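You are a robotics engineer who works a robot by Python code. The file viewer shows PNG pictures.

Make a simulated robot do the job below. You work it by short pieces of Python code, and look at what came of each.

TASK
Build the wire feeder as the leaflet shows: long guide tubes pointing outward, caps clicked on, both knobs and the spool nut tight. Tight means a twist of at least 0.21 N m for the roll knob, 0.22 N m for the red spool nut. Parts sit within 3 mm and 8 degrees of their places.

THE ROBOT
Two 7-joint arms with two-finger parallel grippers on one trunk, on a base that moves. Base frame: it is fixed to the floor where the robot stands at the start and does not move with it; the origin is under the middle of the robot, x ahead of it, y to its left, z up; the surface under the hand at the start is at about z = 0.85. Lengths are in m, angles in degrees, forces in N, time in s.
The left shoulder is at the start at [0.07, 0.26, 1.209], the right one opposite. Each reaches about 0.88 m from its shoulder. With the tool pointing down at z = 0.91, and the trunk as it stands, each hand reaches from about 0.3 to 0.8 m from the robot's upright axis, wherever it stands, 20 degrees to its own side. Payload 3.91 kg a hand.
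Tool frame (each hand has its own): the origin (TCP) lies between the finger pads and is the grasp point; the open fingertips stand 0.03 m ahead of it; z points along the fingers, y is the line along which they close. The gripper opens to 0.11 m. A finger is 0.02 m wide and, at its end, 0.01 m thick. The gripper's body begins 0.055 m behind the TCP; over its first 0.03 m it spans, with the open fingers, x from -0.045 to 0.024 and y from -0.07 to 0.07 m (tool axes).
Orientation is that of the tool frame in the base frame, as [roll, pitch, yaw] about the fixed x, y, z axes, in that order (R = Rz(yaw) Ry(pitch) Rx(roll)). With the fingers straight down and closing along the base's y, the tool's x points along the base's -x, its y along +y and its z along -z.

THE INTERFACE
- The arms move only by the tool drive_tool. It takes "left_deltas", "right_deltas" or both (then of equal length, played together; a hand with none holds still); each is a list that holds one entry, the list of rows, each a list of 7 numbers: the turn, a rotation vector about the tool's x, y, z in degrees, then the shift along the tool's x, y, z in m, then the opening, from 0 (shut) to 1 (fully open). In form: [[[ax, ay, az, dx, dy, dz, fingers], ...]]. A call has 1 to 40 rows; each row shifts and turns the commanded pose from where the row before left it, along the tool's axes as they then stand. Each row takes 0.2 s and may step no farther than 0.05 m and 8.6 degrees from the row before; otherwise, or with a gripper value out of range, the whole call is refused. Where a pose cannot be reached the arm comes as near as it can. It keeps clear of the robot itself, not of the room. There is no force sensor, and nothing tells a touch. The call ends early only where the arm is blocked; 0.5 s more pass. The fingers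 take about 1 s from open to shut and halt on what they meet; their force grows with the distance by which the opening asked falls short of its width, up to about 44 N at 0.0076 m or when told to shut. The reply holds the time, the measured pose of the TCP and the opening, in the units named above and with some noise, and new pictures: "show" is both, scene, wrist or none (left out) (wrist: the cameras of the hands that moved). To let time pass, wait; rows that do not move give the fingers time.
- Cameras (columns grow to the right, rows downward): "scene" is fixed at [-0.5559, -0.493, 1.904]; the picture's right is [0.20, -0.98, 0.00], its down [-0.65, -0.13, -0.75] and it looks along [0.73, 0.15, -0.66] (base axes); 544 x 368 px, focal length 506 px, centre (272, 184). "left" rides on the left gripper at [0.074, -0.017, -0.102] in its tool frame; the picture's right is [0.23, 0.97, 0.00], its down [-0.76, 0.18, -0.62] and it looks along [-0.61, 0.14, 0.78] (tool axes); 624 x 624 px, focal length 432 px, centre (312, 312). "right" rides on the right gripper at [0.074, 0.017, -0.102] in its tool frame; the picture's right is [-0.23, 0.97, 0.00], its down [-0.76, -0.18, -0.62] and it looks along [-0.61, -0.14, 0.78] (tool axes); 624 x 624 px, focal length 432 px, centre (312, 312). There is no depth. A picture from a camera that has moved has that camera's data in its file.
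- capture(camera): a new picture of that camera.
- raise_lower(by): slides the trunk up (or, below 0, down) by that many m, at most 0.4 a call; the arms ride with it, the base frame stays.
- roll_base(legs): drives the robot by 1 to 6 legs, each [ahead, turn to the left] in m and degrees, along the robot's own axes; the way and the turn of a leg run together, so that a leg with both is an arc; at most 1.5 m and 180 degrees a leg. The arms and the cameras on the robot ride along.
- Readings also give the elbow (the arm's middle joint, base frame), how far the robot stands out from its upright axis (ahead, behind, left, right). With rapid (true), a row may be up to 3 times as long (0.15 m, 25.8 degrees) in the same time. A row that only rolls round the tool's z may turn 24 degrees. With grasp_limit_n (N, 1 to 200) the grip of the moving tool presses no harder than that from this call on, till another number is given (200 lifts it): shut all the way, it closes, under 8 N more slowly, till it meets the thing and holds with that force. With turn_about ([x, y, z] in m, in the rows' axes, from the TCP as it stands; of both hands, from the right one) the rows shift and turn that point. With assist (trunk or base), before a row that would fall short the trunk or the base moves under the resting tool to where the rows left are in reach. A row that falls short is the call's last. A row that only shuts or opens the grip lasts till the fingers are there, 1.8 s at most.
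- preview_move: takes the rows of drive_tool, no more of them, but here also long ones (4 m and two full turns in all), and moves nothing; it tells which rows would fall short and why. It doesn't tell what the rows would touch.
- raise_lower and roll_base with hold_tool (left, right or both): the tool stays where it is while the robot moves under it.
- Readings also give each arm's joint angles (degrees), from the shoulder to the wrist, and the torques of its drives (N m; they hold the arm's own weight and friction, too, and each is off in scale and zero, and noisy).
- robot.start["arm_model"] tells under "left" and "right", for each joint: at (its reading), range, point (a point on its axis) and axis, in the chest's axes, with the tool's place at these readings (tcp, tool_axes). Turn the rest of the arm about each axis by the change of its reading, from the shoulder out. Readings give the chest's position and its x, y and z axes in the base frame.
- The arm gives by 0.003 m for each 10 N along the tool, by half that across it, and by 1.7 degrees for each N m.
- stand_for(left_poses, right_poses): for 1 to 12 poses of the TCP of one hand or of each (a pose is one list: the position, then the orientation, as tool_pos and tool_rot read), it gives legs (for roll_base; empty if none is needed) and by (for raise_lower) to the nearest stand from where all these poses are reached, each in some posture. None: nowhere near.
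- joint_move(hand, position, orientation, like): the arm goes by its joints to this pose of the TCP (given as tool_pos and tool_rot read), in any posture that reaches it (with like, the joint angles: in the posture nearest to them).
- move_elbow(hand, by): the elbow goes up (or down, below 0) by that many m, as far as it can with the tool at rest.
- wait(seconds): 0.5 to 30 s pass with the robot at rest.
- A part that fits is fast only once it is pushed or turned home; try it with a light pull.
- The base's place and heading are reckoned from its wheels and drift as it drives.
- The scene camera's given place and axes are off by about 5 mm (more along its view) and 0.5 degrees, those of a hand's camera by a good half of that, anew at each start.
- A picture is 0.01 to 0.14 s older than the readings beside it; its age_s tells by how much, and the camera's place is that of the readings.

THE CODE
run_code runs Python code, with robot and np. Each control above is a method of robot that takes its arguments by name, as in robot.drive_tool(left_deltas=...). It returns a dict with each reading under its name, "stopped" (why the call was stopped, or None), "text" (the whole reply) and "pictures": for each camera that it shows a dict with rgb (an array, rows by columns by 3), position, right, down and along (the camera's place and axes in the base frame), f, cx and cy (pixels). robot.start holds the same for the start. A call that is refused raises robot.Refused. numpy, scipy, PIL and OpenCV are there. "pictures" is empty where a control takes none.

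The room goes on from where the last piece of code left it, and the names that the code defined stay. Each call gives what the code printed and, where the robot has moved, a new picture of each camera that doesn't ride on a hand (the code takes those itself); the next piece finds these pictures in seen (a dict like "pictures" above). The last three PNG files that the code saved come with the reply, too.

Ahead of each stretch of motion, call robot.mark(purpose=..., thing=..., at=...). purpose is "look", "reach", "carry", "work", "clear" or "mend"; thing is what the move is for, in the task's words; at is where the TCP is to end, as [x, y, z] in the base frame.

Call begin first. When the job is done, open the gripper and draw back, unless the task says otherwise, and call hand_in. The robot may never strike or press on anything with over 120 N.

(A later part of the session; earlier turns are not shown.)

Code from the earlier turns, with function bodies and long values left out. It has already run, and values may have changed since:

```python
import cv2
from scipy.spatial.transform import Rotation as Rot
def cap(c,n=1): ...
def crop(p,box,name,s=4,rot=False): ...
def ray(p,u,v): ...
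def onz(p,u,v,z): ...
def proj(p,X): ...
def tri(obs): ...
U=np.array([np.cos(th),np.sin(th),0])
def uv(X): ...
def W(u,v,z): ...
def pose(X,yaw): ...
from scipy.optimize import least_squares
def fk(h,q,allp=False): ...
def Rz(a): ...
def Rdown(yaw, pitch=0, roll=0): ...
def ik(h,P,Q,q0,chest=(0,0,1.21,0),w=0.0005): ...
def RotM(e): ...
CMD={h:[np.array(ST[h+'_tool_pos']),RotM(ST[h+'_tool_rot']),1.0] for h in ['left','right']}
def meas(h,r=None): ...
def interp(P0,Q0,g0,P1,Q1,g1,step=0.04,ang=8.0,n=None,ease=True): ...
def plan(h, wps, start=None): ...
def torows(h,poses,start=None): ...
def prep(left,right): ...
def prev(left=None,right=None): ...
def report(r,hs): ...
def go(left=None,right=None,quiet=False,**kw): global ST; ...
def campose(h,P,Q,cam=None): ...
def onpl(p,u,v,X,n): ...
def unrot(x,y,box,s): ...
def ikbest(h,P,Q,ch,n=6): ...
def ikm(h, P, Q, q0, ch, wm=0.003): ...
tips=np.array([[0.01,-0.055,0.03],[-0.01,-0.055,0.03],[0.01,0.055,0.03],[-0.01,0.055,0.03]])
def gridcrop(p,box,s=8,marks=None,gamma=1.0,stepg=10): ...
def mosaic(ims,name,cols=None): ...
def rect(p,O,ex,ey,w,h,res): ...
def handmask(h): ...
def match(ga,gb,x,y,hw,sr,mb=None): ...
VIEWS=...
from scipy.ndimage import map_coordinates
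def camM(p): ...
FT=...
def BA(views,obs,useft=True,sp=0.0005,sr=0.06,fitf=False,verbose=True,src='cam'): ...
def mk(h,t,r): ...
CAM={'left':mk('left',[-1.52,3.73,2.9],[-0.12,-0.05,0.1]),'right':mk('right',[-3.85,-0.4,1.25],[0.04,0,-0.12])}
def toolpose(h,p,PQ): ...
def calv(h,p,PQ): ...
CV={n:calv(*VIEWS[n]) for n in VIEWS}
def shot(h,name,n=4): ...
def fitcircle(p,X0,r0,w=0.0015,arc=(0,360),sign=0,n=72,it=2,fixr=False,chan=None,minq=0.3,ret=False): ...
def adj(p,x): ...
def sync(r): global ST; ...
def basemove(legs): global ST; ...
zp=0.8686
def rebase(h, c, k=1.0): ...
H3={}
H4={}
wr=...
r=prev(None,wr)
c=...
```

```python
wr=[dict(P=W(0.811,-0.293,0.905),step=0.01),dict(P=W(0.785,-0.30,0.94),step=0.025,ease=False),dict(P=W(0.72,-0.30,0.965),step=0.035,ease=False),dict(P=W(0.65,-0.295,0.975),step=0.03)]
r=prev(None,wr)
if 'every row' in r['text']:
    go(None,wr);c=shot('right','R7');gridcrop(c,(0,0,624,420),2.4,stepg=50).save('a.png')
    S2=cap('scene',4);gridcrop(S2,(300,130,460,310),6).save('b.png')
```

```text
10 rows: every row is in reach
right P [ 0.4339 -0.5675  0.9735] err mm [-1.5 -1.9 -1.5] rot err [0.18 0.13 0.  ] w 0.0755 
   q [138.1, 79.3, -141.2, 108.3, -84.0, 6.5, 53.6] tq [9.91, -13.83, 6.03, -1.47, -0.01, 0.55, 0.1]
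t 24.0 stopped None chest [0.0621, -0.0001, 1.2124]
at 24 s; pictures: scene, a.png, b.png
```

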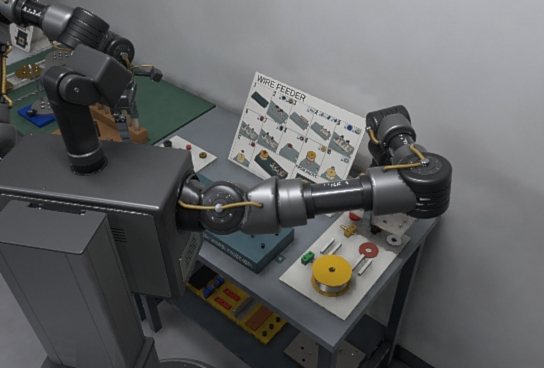

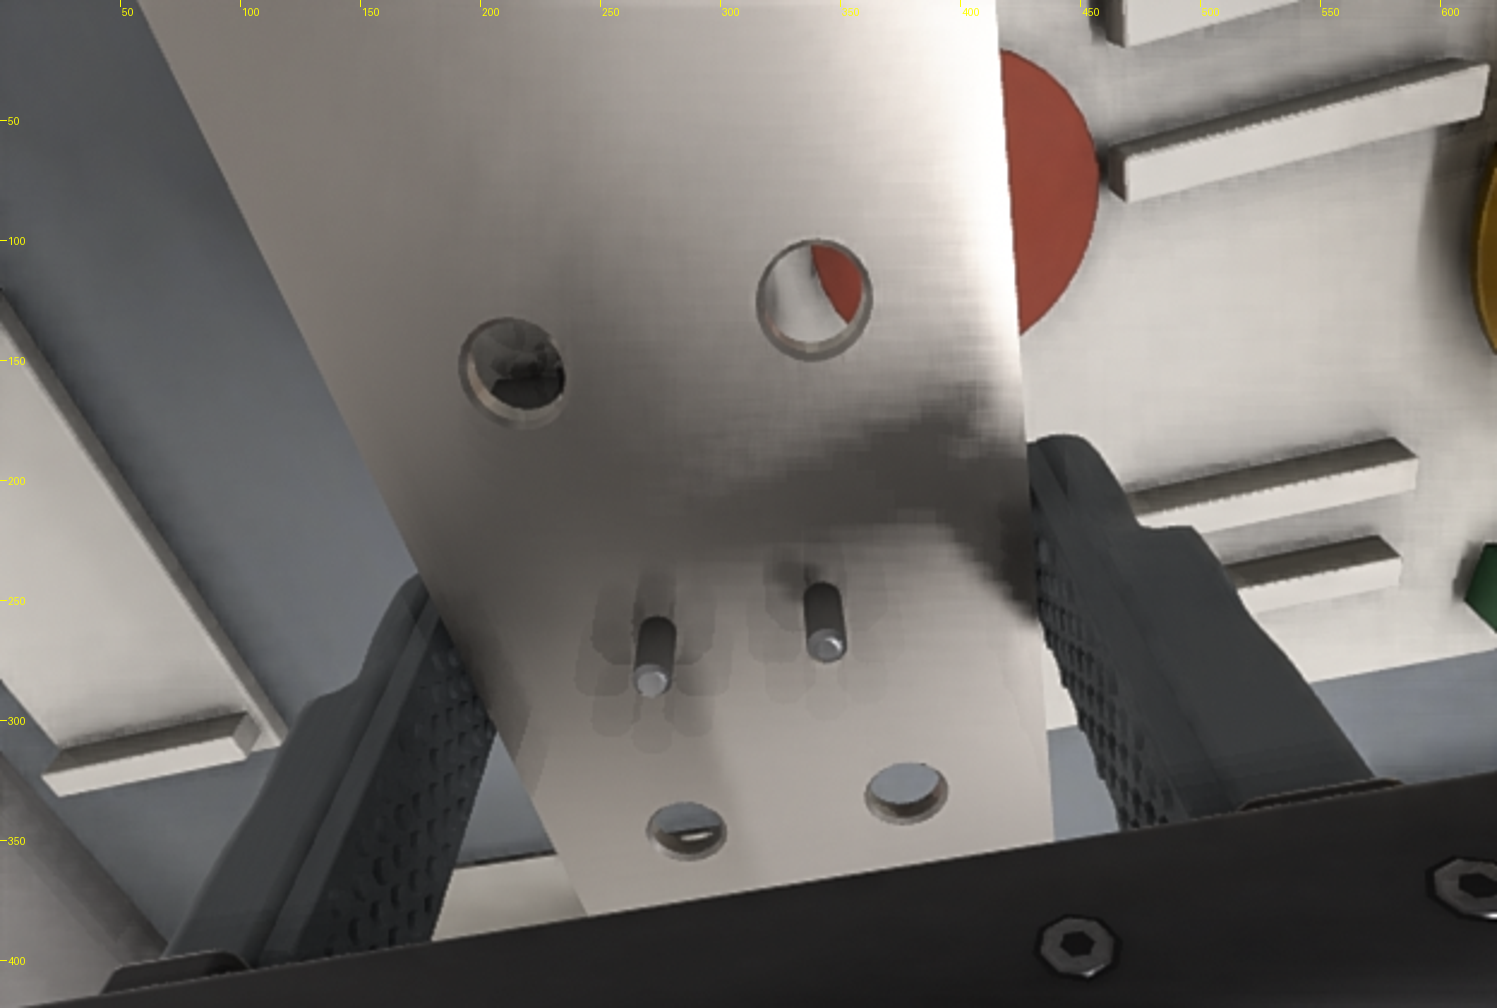

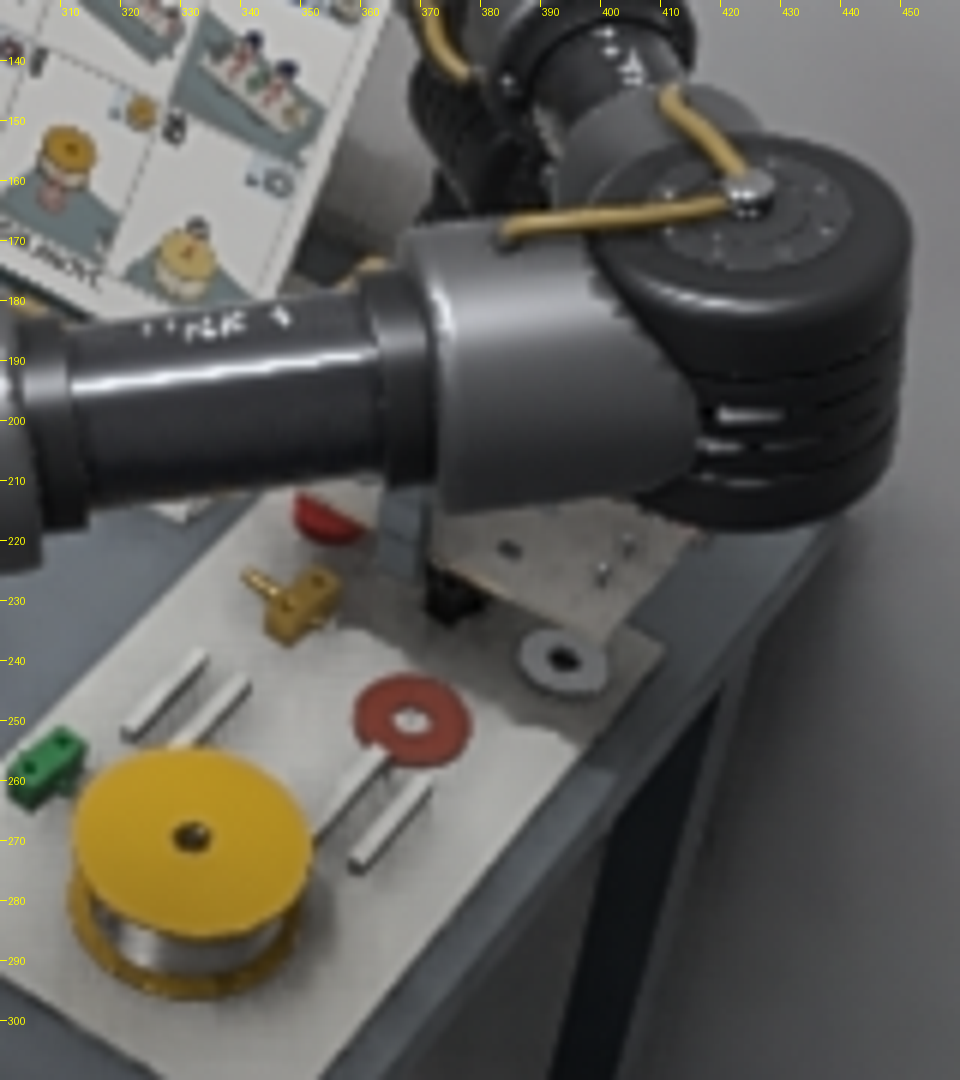

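```python
robot.mark(purpose='reach',thing='the brass gear',at=[0.704,-0.003,0.885])
r=robot.roll_base(legs=[[0,-24]],hold_tool='right');print(r['text']);sync(r)
c=shot('left','L2');gridcrop(c,(0,0,624,430),2.4,stepg=50).save('a.png')
```

```text
clock: 28.2
left_tool_pos: [0.3882, -0.0735, 1.2002]
left_tool_rot: [-179.9, 0.1, -98.0]
left_width: 0.1102
left_joint angles: [138.3, 12.7, -90.5, 124.4, -67.3, 43.6, -44.5]
left_joint torques: [16.93, 1.54, 4.79, -5.21, -0.18, 0.11, 0.0]
left_elbow: [0.4755, 0.1642, 1.488]
right_tool_pos: [0.4493, -0.5577, 0.9738]
right_tool_rot: [179.7, 0.0, -117.1]
right_width: 0.0755
right_joint angles: [114.9, 35.9, -132.5, 88.5, -63.2, 20.7, 54.2]
right_joint torques: [21.95, -2.92, 4.77, -2.76, -0.09, 0.43, 0.15]
right_elbow: [0.2241, -0.5711, 1.3279]
trunk travel left (down, up): [-0.72, 0.22]
robot x, y, heading: [0.0584, -0.001, -22.9]
stands out: [0.631, 0.284, 0.378, 0.548]
chest position: [0.0594, -0.0002, 1.2097]
chest axes: [[0.9227, -0.3856, -0.0003], [0.3856, 0.9227, 0.0001], [0.0003, -0.0002, 1.0]]
at 28 s; pictures: scene, a.png
```

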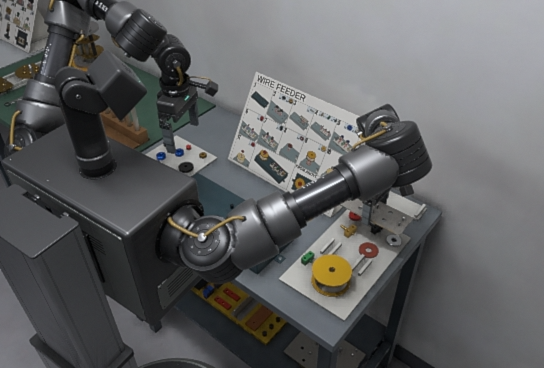

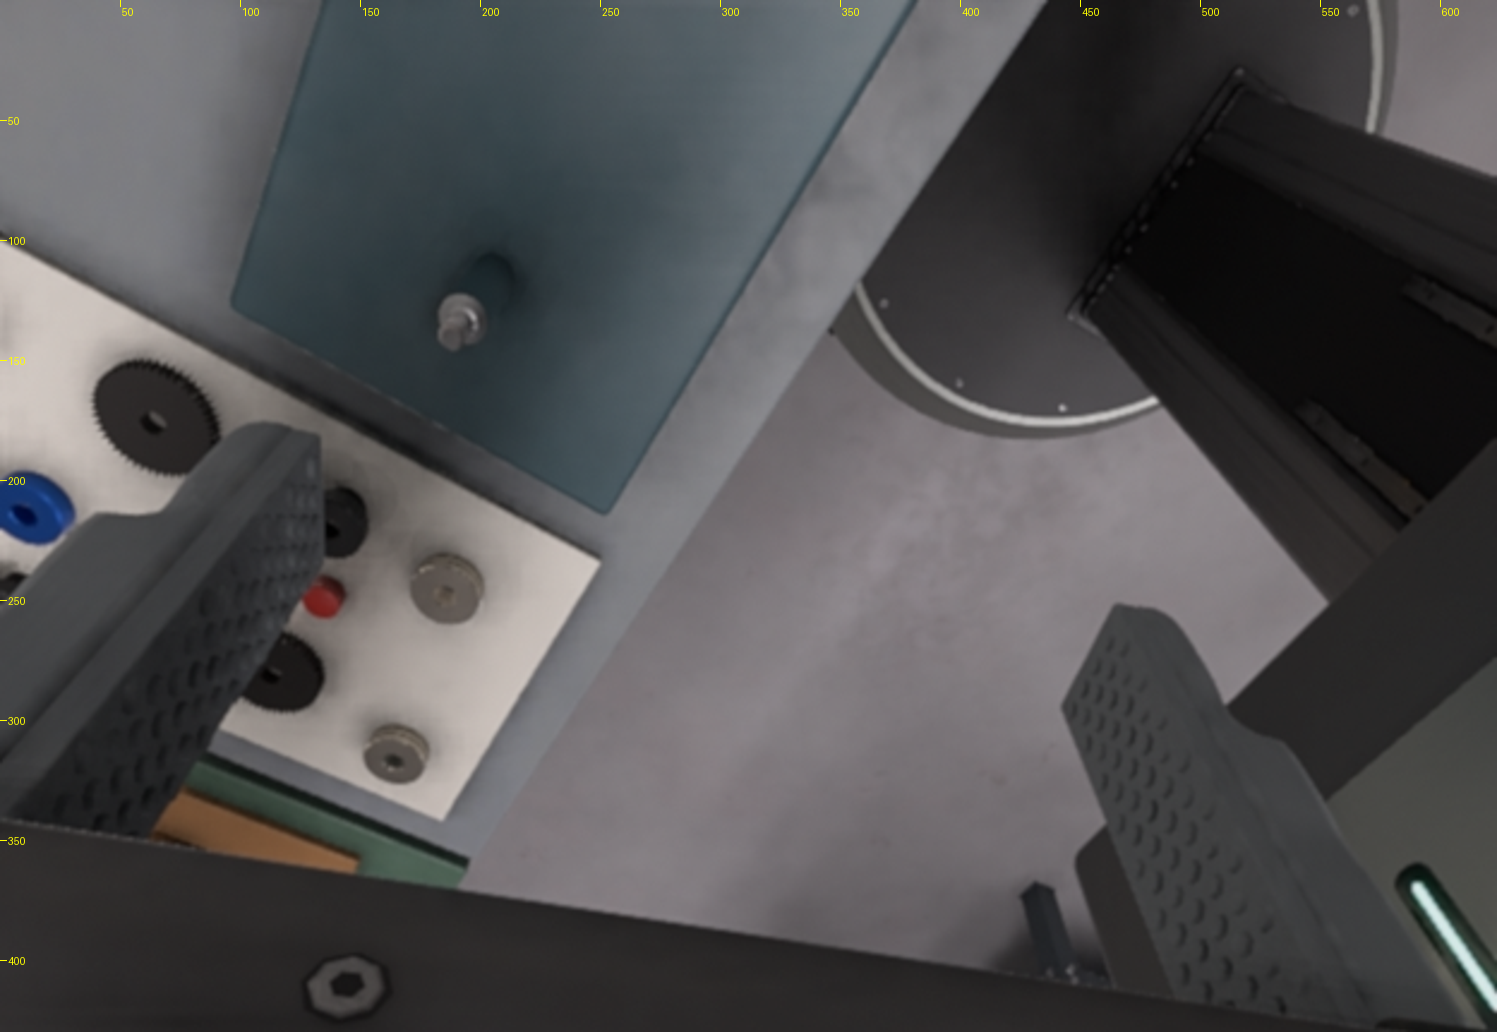

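```python
print(uv(onz(c,250.5,234.5,0.854)),uv(onz(c,184.7,342,0.854)))
rebase('left',c)
wl=[dict(P=W(0.54,0.30,1.03),Q=Rdown(62),g=0.6)]
r=prev(wl)
if 'every row' in r['text']:
    go(wl);c=shot('left','L3');gridcrop(c,(0,0,624,430),2.6,stepg=50).save('a.png')
```

```text
[0.3421 0.2959 0.854 ] [0.3396 0.4953 0.854 ]
9 rows: every row is in reach
left P [0.6177 0.0143 1.0299] err mm [ 0.1  2.9 -0.1] rot err [-0.09  0.05  0.1 ] w 0.0661 
   q [118.0, 29.1, -117.5, 108.5, -69.9, 18.9, -108.4] tq [26.53, -2.01, 5.84, -2.27, -0.16, -0.01, 0.08]
t 30.9 stopped None chest [0.0618, 0.0, 1.2104]
at 31 s; pictures: scene, a.png
```

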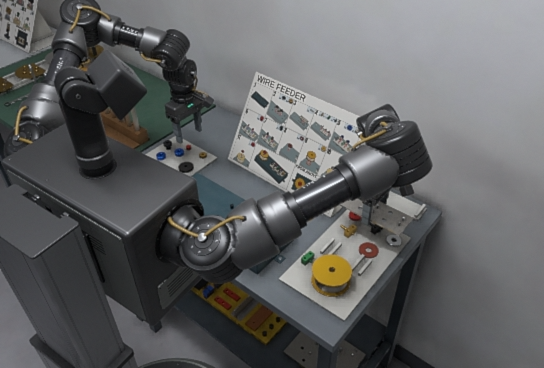

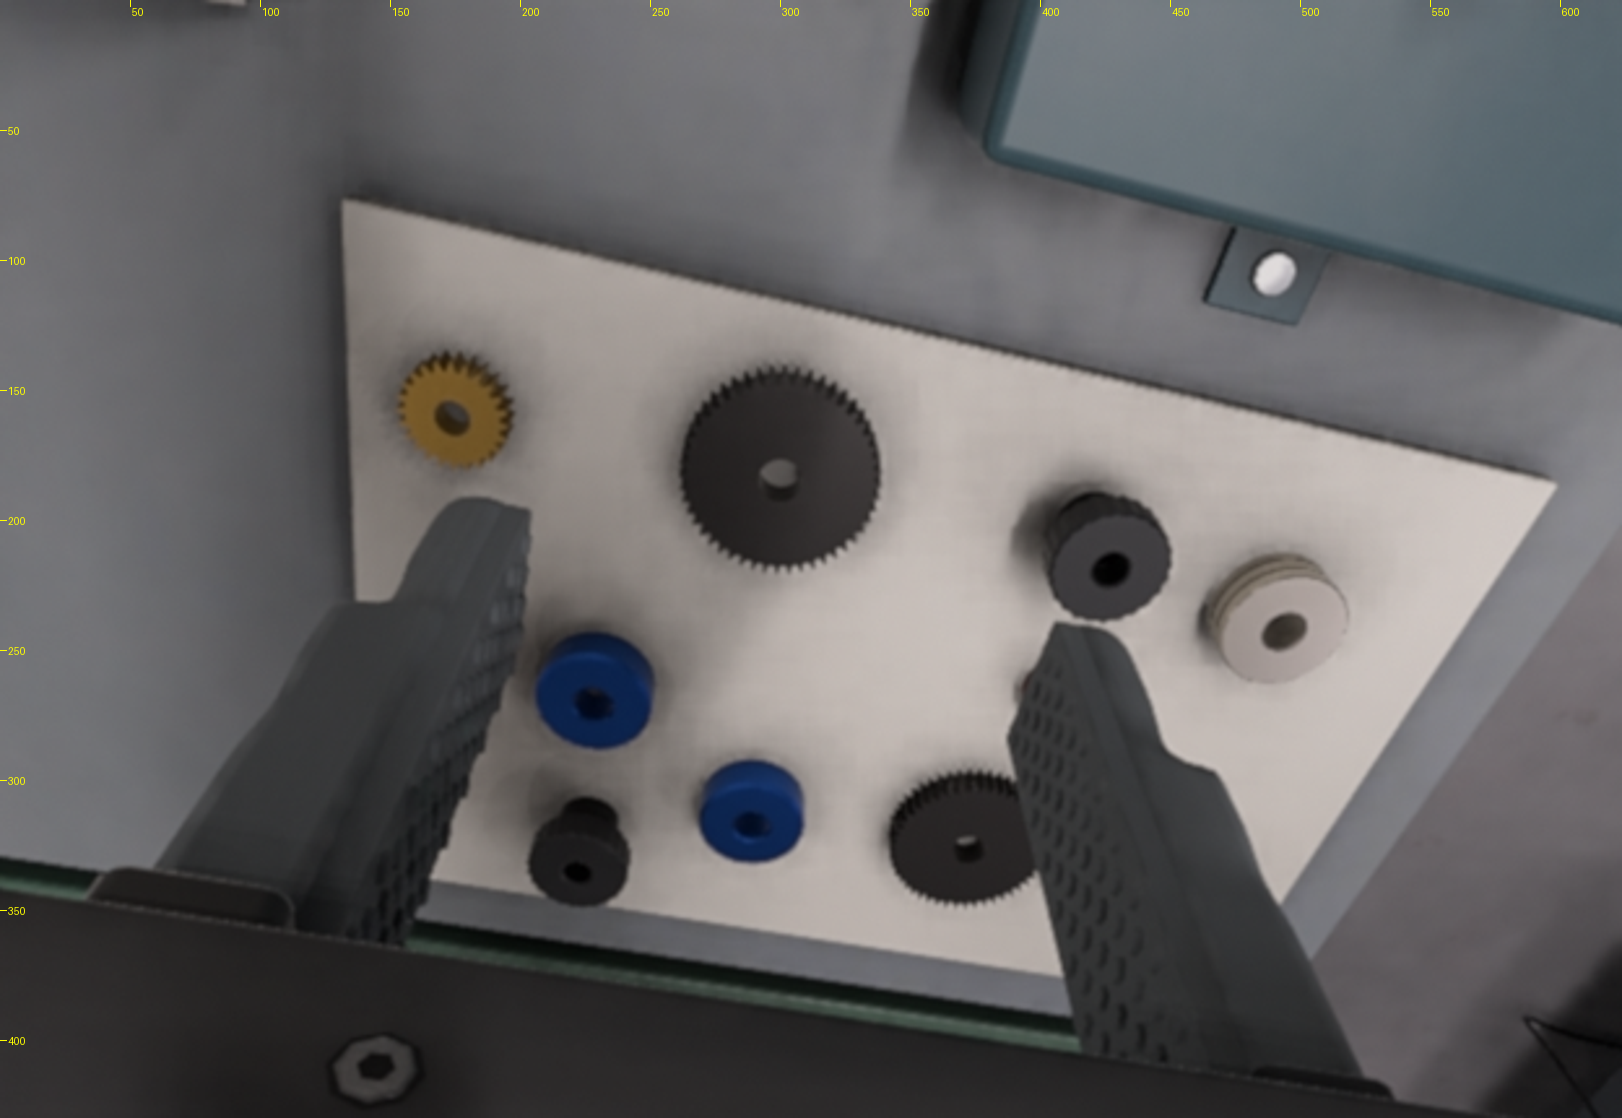

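```python
def circ(X,r,n=60):
    a=np.linspace(0,2*np.pi,n,endpoint=False);return np.array(X)+np.c_[np.cos(a),np.sin(a),0*a]*r
mosaic([gridcrop(c,(145,125,205,185),10,None,0.8),gridcrop(c,(255,135,345,225),7,None,0.6),gridcrop(c,(395,182,455,242),10,None,0.6),gridcrop(c,(460,206,524,270),10,None,0.9),gridcrop(c,(198,236,258,296),10,None,0.6),gridcrop(c,(195,295,255,355),10,None,0.6)],'a.png',3)
c2=CV['L2']
mosaic([gridcrop(c2,(30,140,100,210),8,None,0.6),gridcrop(c2,(160,215,220,275),10),gridcrop(c2,(165,95,225,155),10,None,0.7)],'b.png',3)
print(uv(tri([(c,599,186),(c2,250.5,234.5)])[0]),tri([(c,599,186),(c2,250.5,234.5)])[1])
for n,a,b in [('gearA',(300,184.5),(63.5,175.5)),('rollA',(494,243),(186,247.5)),('blueA',(228.5,271),(10,214))]:
    X,e=tri([(c,*a),(c2,*b)]);print(n,uv(X),e)
```

```text
[0.3419 0.2962 0.8547] [array([-0.1, -0.9]), array([-0.1,  0.6])]
gearA [0.5356 0.3343 0.8675] [array([-0.7, -1.9]), array([0.2, 1.3])]
rollA [0.3978 0.3439 0.8692] [array([-0.2, -1.8]), array([-0.2,  1.1])]
blueA [0.5712 0.4037 0.8752] [array([-0.3, -1.4]), array([-0.,  1.])]
at 31 s; pictures: a.png, b.png
```

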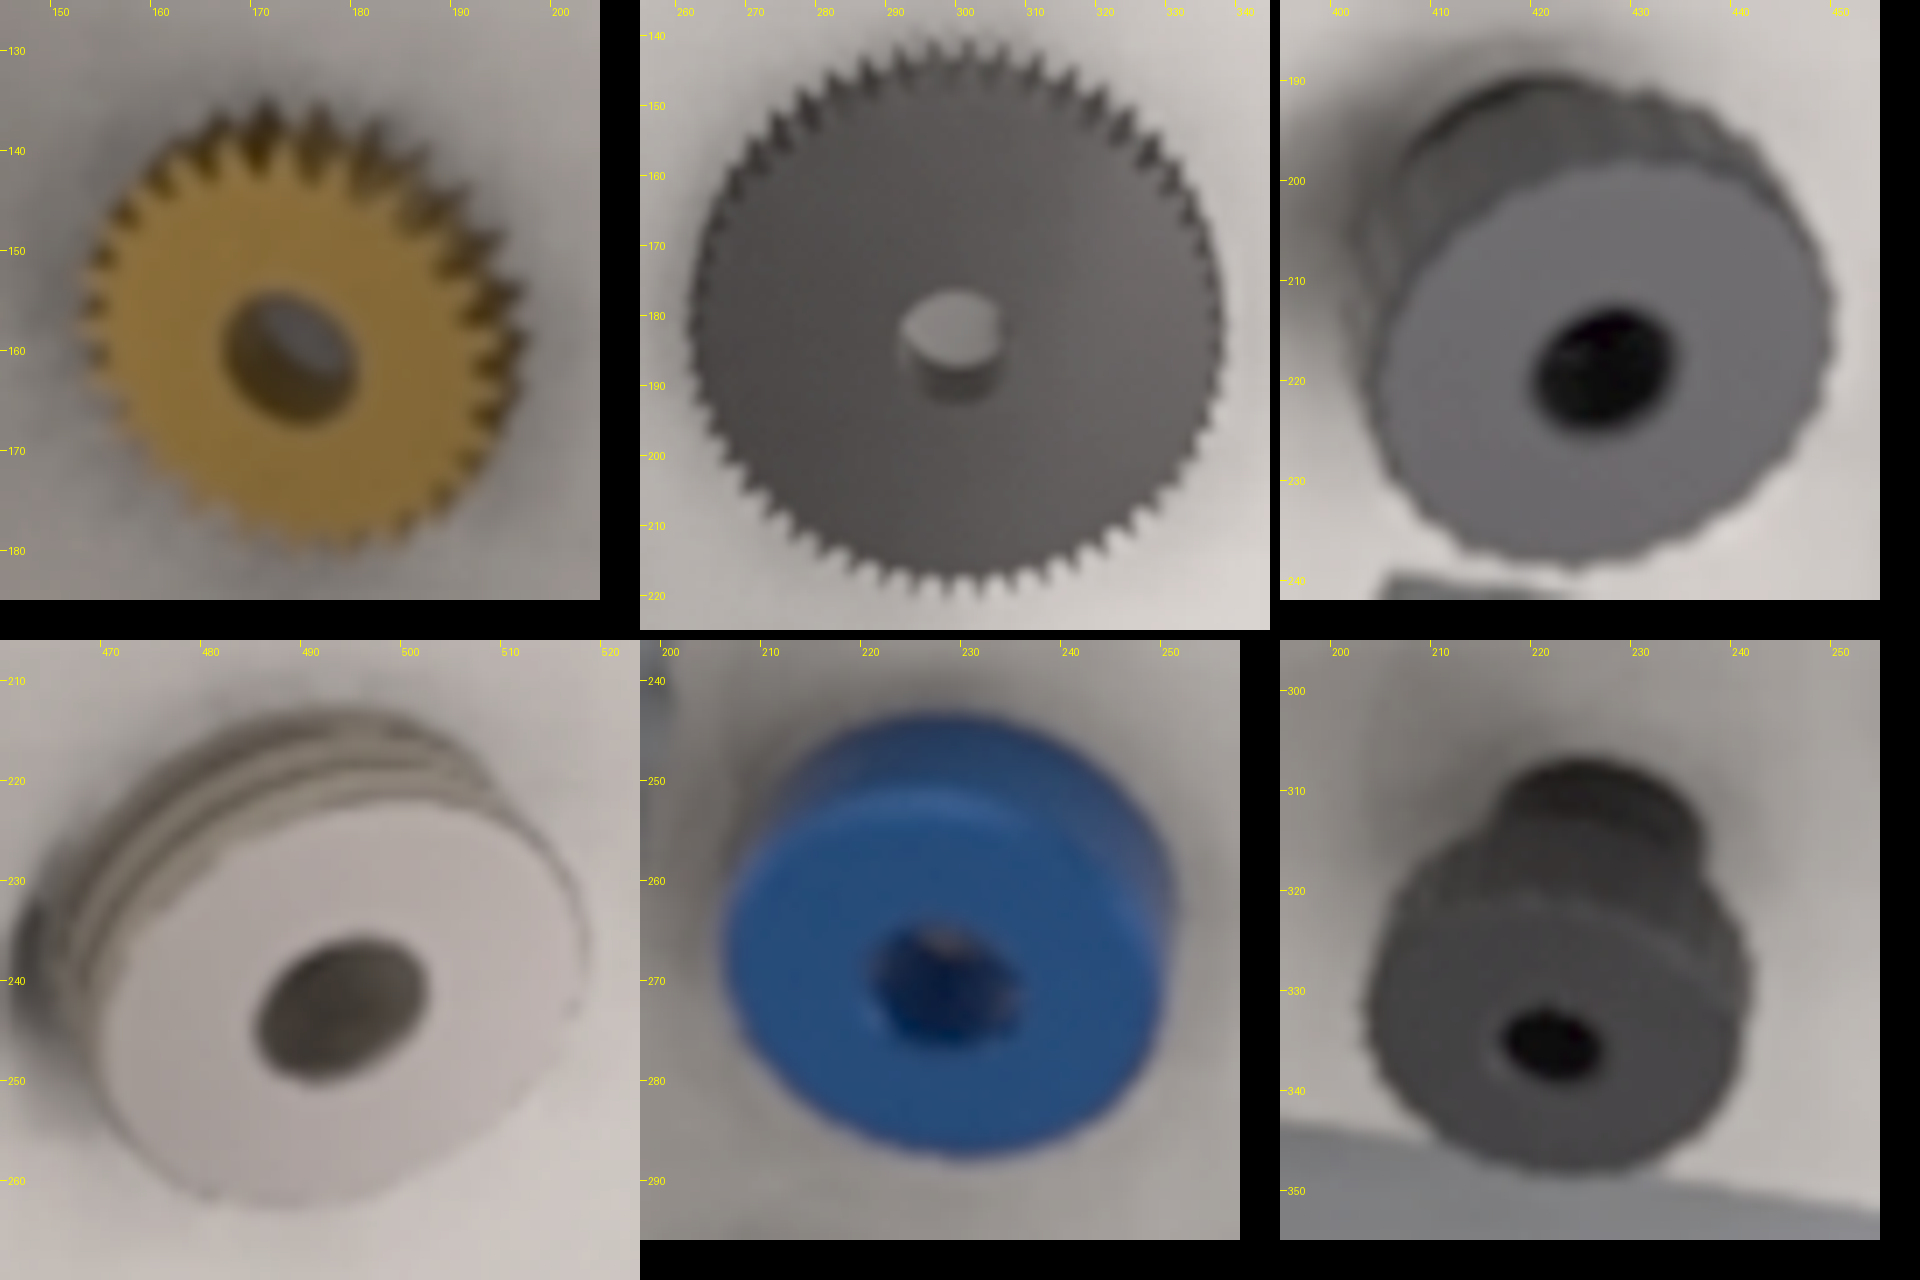

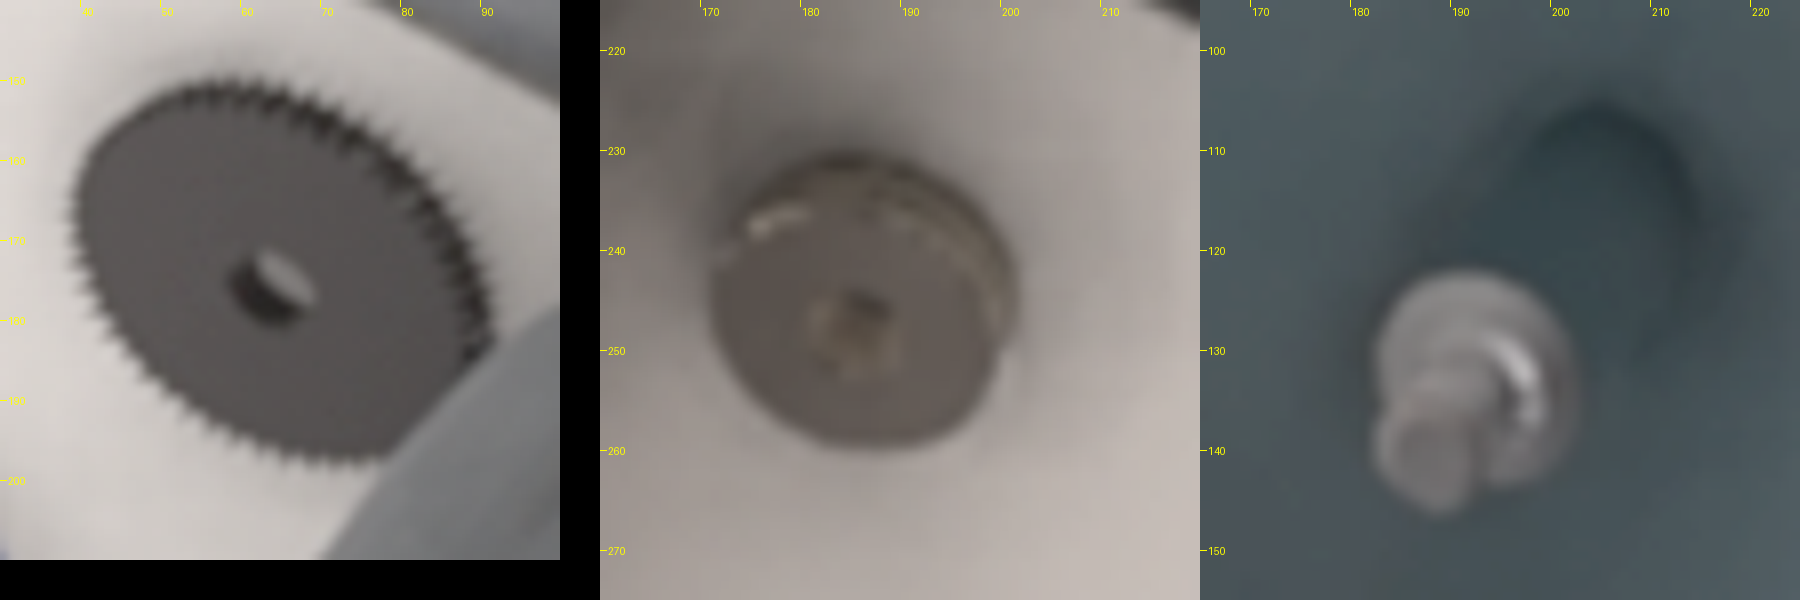

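```python
def teeth(p,X,r,nr=(18,60),arc=None,chan=(1,1,1)):
    a=np.linspace(0,2*np.pi,720,endpoint=False);img=p['rgb'].astype(float)@np.array(chan,float)
    s=0
    for rr in np.atleast_1d(r):
        q=proj(p,np.array(X)+np.c_[np.cos(a),np.sin(a),0*a]*rr);s=s+map_coordinates(img,[q[:,1]-.5,q[:,0]-.5],order=3)
    from scipy.ndimage import gaussian_filter1d
    s=s-gaussian_filter1d(s,12,mode='wrap')
    if arc is not None:
        d=(np.degrees(a)-arc[0])%360;L=(arc[1]-arc[0]);s=s*np.where(d<L,np.sin(np.pi*d/L)**0.5,0)
    F={n:(s*np.exp(-1j*n*a)).sum() for n in range(*nr)}
    n=max(F,key=lambda k:abs(F[k]));return n,F
f=fitcircle(c,onz(c,174,161,0.8645),0.0044,0.001,chan=(1,0,-1));print('pinion',uv(f['X']),f['r']*2e3,f['mad'])
Xp=f['X']
for rr in [0.011,0.012,0.013]:
    n,F=teeth(c,Xp,rr,chan=(1,0,-1));print(rr,n,abs(F[n]))
g=fitcircle(c,onz(c,300,184.5,0.8645),0.005,0.001,arc=(0,124));print('gear',uv(g['X']),g['r']*2e3)
for rr in [0.023,0.024,0.025,0.026]:
    n,F=teeth(c,onz(c,300,184.5,0.8645),rr,arc=(0,124));print(rr,n,abs(F[n]))
rebase('left',c)
robot.mark(purpose='reach',thing='the brass gear',at=[Xp[0],Xp[1],0.886])
wl=[dict(P=Xp+[0,0,0.105]-U*0.015,g=0.42,step=0.035,ease=False),dict(P=Xp+[0,0,0.055],step=0.025)]
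r=prev(wl)
if 'every row' in r['text']:
    go(wl);c=shot('left','L4');gridcrop(c,(0,0,624,430),2.6,stepg=50).save('a.png')
```

```text
pinion [0.613  0.3394 0.8645] 8.148050018953711 0.07930158040370419
0.011 24 1155.6009266663234
0.012 24 1885.405664738986
0.013 24 1255.9181011606615
gear [0.5342 0.3379 0.8645] 8.565617826524704
code36:10: RuntimeWarning: invalid value encountered in sqrt
  d=(np.degrees(a)-arc[0])%360;L=(arc[1]-arc[0]);s=s*np.where(d<L,np.sin(np.pi*d/L)**0.5,0)
0.023 48 6027.554456649464
0.024 48 8654.225400731808
0.025 48 3822.3341198804783
0.026 49 299.35685455748137
7 rows: every row is in reach
left P [0.6995 0.0136 0.9181] err mm [-1.1  1.7 -1.4] rot err [-0.04  0.14  0.1 ] w 0.0463 
   q [104.7, 25.1, -125.5, 86.3, -61.7, 15.2, -124.3] tq [29.55, -1.77, 5.81, -2.26, -0.04, -0.02, -0.03]
t 32.6 stopped None chest [0.0611, 0.0006, 1.2094]
at 33 s; pictures: scene, a.png
```

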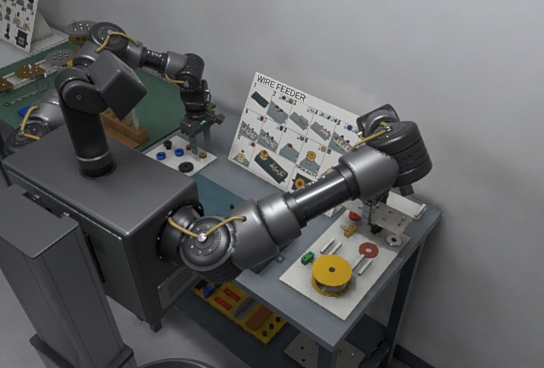

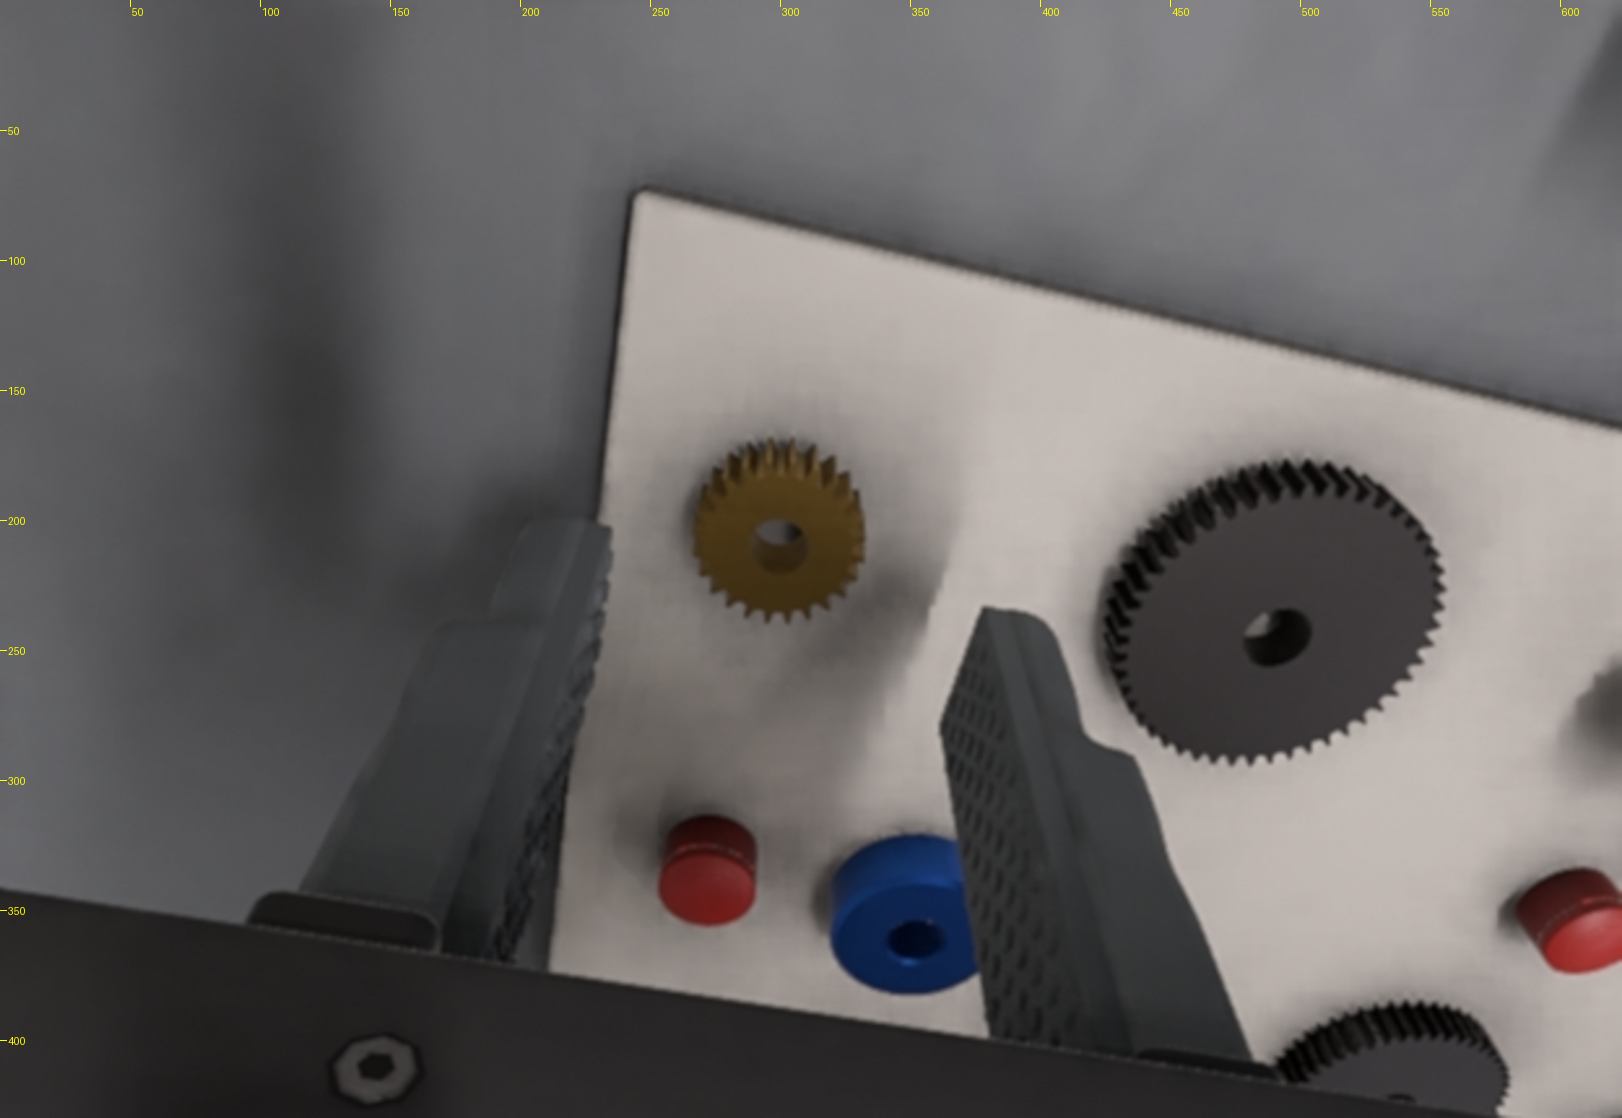

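```python
def toothcenter(p,X,R,n,arc=(0,360),chan=(1,1,1)):
    return None
def fitline(p,a,b,w=3,n=30):
    img=p['rgb'].astype(float);a=np.array(a,float);b=np.array(b,float);d=(b-a)/np.linalg.norm(b-a);nn=np.array([-d[1],d[0]]);pts=[]
    ts=np.linspace(-w,w,41)
    for t in np.linspace(0,1,n):
        q=a+(b-a)*t+ts[:,None]*nn
        s=np.stack([map_coordinates(img[...,k],[q[:,1]-.5,q[:,0]-.5],order=3) for k in range(3)],-1)
        g=np.linalg.norm(np.gradient(s,axis=0),axis=1);j=int(np.clip(g.argmax(),1,39))
        pts.append(a+(b-a)*t+nn*(ts[j]+0.5*(g[j-1]-g[j+1])/(g[j-1]-2*g[j]+g[j+1]-1e-9)*(ts[1]-ts[0])))
    vx,vy,x0,y0=cv2.fitLine(np.array(pts,np.float32),cv2.DIST_HUBER,0,0.01,0.01).ravel()
    return np.cross([x0,y0,1],[x0+vx,y0+vy,1]).astype(float)
def corner(p,c0,a,b,w=2.5):
    c0=np.array(c0,float);a=np.array(a,float);b=np.array(b,float)
    x=np.cross(fitline(p,c0+(a-c0)*0.12,a,w),fitline(p,c0+(b-c0)*0.12,b,w));return x[:2]/x[2]
OB=[]
def addc(vn,name,q,z,r,w=0.001,sg=0.4,**kw):
    p=CV[vn];f=fitcircle(p,onz(p,*q,z),r,w,**kw)
    OB[:]=[o for o in OB if not(o[0]==vn and o[1]==name)];OB.append((vn,name,*f['uv'],sg))
    print(vn,name,uv(f['X']),'d',round(f['r']*2e3,2),'mad',round(f['mad'],2),f['n']);return f
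def addp(vn,name,q,sg=0.4):
    OB[:]=[o for o in OB if not(o[0]==vn and o[1]==name)];OB.append((vn,name,*q,sg))
addp('L4','mFR',corner(CV['L4'],(243.5,72),(350,97),(233,180)));addp('L3','mFR',corner(CV['L3'],(132,76.5),(250,104),(135.5,180)))
addp('L3','mNR',corner(CV['L3'],(599,186),(500,163),(560,245)));addp('L2','mNR',corner(CV['L2'],(250.5,234.5),(200,207),(220,285)))
F=[addc('L4','pin',(299.7,210),0.8645,0.0041,0.0006,chan=(1,0,-1)),addc('L3','pin',(174,161),0.8645,0.0041,0.0006,chan=(1,0,-1)),
addc('L4','gA',(491,245),0.8645,0.0047,0.0006,chan=(1,1,1)),addc('L3','gA',(300,184.5),0.8645,0.0047,0.0006),addc('L2','gA',(63.8,176.6),0.8645,0.0047,0.0007),
addc('L3','rA',(494,243),0.868,0.005,0.0008),addc('L2','rA',(185,248.5),0.868,0.0155,0.001),
addc('L4','bA',(352,362),0.868,0.005,0.0008),addc('L3','bA',(228.5,271),0.868,0.005,0.0008)]
print(OB[:4])
vs=['L4','L3','L4','L3','L2','L3','L2','L4','L3']
mosaic([gridcrop(CV[v],tuple(int(x) for x in np.r_[f['uv']-22,f['uv']+22]),9,[f['E'],f['uv']],0.6) for v,f in zip(vs,F)],'a.png',5)
```

```text
L4 pin [0.6124 0.3397 0.8645] d 8.73 mad 0.14 72
L3 pin [0.613  0.3394 0.8645] d 8.15 mad 0.08 72
L4 gA [0.5338 0.3372 0.8645] d 10.16 mad 0.07 71
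L3 gA [0.5346 0.3368 0.8645] d 10.54 mad 0.06 60
L2 gA [0.5368 0.3363 0.8645] d 8.92 mad 0.07 50
L3 rA [0.3961 0.3458 0.868 ] d 11.31 mad 0.07 72
L2 rA [0.3981 0.3449 0.868 ] d 31.38 mad 0.11 50
L4 bA [0.5712 0.4099 0.868 ] d 10.05 mad 0.06 72
L3 bA [0.5715 0.4096 0.868 ] d 10.43 mad 0.15 67
[('L4', 'mFR', np.float64(244.15145455717507), np.float64(72.87962522914466), 0.4), ('L3', 'mFR', np.float64(131.40555323218715), np.float64(75.97023102954354), 0.4), ('L3', 'mNR', np.float64(600.0179934649889), np.float64(185.88258126800696), 0.4), ('L2', 'mNR', np.float64(250.81148006367926), np.float64(234.18687978663388), 0.4)]
at 33 s; pictures: a.png
```

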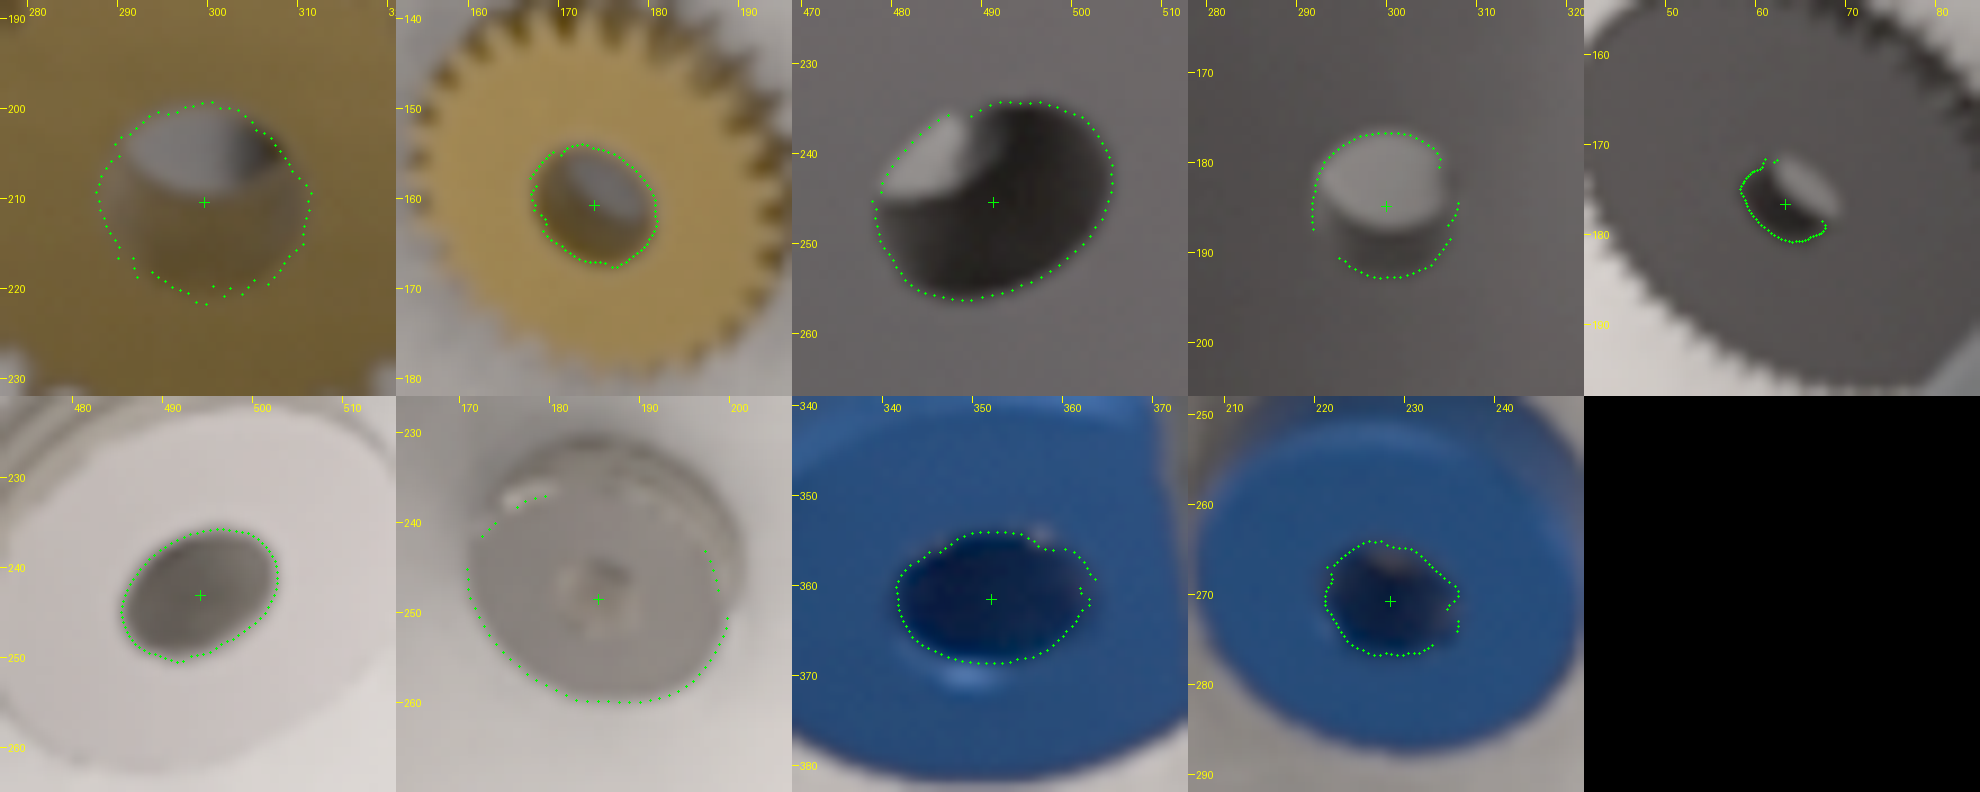

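```python
X0MOUNT=np.array([-1.52,3.73,2.9,-0.12,-0.05,0.1,-3.85,-0.4,1.25,0.04,0,-0.12])
def BA2(vn,obs,update=False,sp=0.4,sr=0.05,extra=None,verbose=True):
    pn=sorted(set(o[1] for o in obs if o[0] in vn and sum(q[1]==o[1] and q[0] in vn for q in obs)>1))
    ob=[o for o in obs if o[0] in vn and o[1] in pn]
    X0=np.array([tri([(CV[o[0]],o[2],o[3]) for o in ob if o[1]==n])[0] for n in pn])
    vi=np.array([vn.index(o[0]) for o in ob]);pi=np.array([pn.index(o[1]) for o in ob]);uvs=np.array([o[2:4] for o in ob],float);sg=np.array([o[4] for o in ob])
    TP=[toolpose(*VIEWS[n]) for n in vn];nv=len(vn)
    def unpack(x):
        cam={h:mk(h,x[6*i:6*i+3],x[6*i+3:6*i+6]) for i,h in enumerate(['left','right'])}
        d=x[14:14+6*nv].reshape(-1,6)
        tp=[(TP[i][0]+d[i,:3]*1e-3,Rot.from_rotvec(np.radians(d[i,3:])).as_matrix()@TP[i][1]) for i in range(nv)]
        return cam,d,tp,X0+x[14+6*nv:].reshape(-1,3)*1e-3
    def f(x):
        cam,d,tp,X=unpack(x);r=np.zeros((len(ob),2))
        for i,n in enumerate(vn):
            k=vi==i;r[k]=(proj(campose(VIEWS[n][0],*tp[i],cam),X[pi[k]])-uvs[k])/sg[k,None]
        rr=[r.ravel(),(d[:,:3]/sp).ravel(),(d[:,3:]/sr).ravel(),x[:9]/[3,3,3,.35,.35,.35,3,3,3],(x[9:12]-X0MOUNT[9:])/0.13,(x[12:14]-[-0.37,0])/[0.2,0.4]]
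        if extra: rr.append(np.array(extra(dict(zip(pn,X)))))
        tp_=tips*[1+x[12]/10,1,1]+[0,0,x[13]*1e-3]
        for h in ['left','right']: rr.append(((proj(campose(h,np.zeros(3),np.eye(3),cam),tp_)-FT[h])/0.6).ravel())
        return np.concatenate(rr)
    x0=np.zeros(14+6*nv+3*len(pn));x0[:12]=X0MOUNT
    s=least_squares(f,x0,loss='soft_l1',f_scale=1.5,max_nfev=25)
    cam,d,tp,X=unpack(s.x);sd=np.sqrt(np.diag(np.linalg.inv(s.jac.T@s.jac)))
    if verbose:
        print('cost',round(s.cost,1),'L',s.x[:6].round(2),'R',s.x[6:12].round(2),s.x[12:14].round(2));print(' sd',sd[:12].round(2))
        r=s.fun[:2*len(ob)].reshape(-1,2)*sg[:,None]
        for i,n in enumerate(vn): print(' ',n,d[i].round(2),'rms',np.sqrt((r[vi==i]**2).mean()).round(2),(vi==i).sum())
        for j,n in enumerate(pn): print('  ',n,uv(X[j]),'sdz',sd[14+6*nv+3*j+2].round(2),'maxres',np.abs(r[pi==j]).max().round(2))
    if update:
        CAM.update(cam)
        for n,t in zip(vn,tp):
            h=VIEWS[n][0];cc=campose(h,*t,CAM);cc.update(rgb=CV[n]['rgb'],P=t[0],Q=t[1],h=h);CV[n]=cc
    return dict(zip(pn,X))
addp('L2','gA',(63.9,175.9),0.7)
PT=BA2(['L2','L3','L4'],OB,update=True,extra=lambda P:[(P['mFR'][2]-P['mNR'][2])/0.0003,(P['pin'][2]-P['gA'][2])/0.0004])
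```

```text
cost 4.8 L [-0.99  3.37  3.42 -0.22 -0.3   0.02] R [-3.89 -0.37  1.49  0.06  0.   -0.15] [-0.38 -0.07]
 sd [0.37 0.41 0.51 0.13 0.14 0.11 0.34 0.39 0.5  0.12 0.13 0.1 ]
  L2 [-0.02  0.15  0.03  0.01 -0.    0.01] rms 0.26 3
  L3 [-0.02 -0.26 -0.03 -0.01  0.   -0.01] rms 0.06 6
  L4 [ 0.04  0.1  -0.    0.   -0.    0.01] rms 0.04 4
   bA [0.5712 0.4097 0.8686] sdz 1.19 maxres 0.02
   gA [0.5346 0.3366 0.8659] sdz 1.03 maxres 0.61
   mFR [0.6401 0.3003 0.8547] sdz 1.18 maxres 0.16
   mNR [0.3406 0.2966 0.8547] sdz 1.16 maxres 0.1
   pin [0.6125 0.3392 0.8659] sdz 1.08 maxres 0.03
   rA [0.3969 0.3452 0.8698] sdz 1.4 maxres 0.14
at 33 s; pictures: none, as the robot has not moved
```

```python
c=CV['L4'];rebase('left',c)
Xp=PT['pin']
go([dict(P=[Xp[0],Xp[1],0.8875],g=0.36,step=0.014)],quiet=True)
c=shot('left','L5',2);print(uv(c['P']))
go([dict(g=0.0,n=1)],grasp_limit_n=22)
c=shot('left','L6');print(uv(c['P']))
mosaic([gridcrop(CV['L5'],(170,140,430,340),3.5,stepg=20),gridcrop(c,(170,140,430,340),3.5,stepg=20)],'a.png')
```

```text
[0.6136 0.3378 0.8883]
left P [0.7006 0.0108 0.8879] err mm [ 0.5 -1.1  0.4] rot err [0.14 0.27 0.1 ] w 0.022 
   q [101.2, 24.2, -126.1, 84.1, -59.7, 13.4, -125.1] tq [29.75, -1.12, 5.53, -1.4, -0.05, 0.07, 0.08]
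t 35.0 stopped None chest [0.061, 0.0006, 1.2094]
[0.6139 0.3382 0.8883]
at 35 s; pictures: scene, a.png
```

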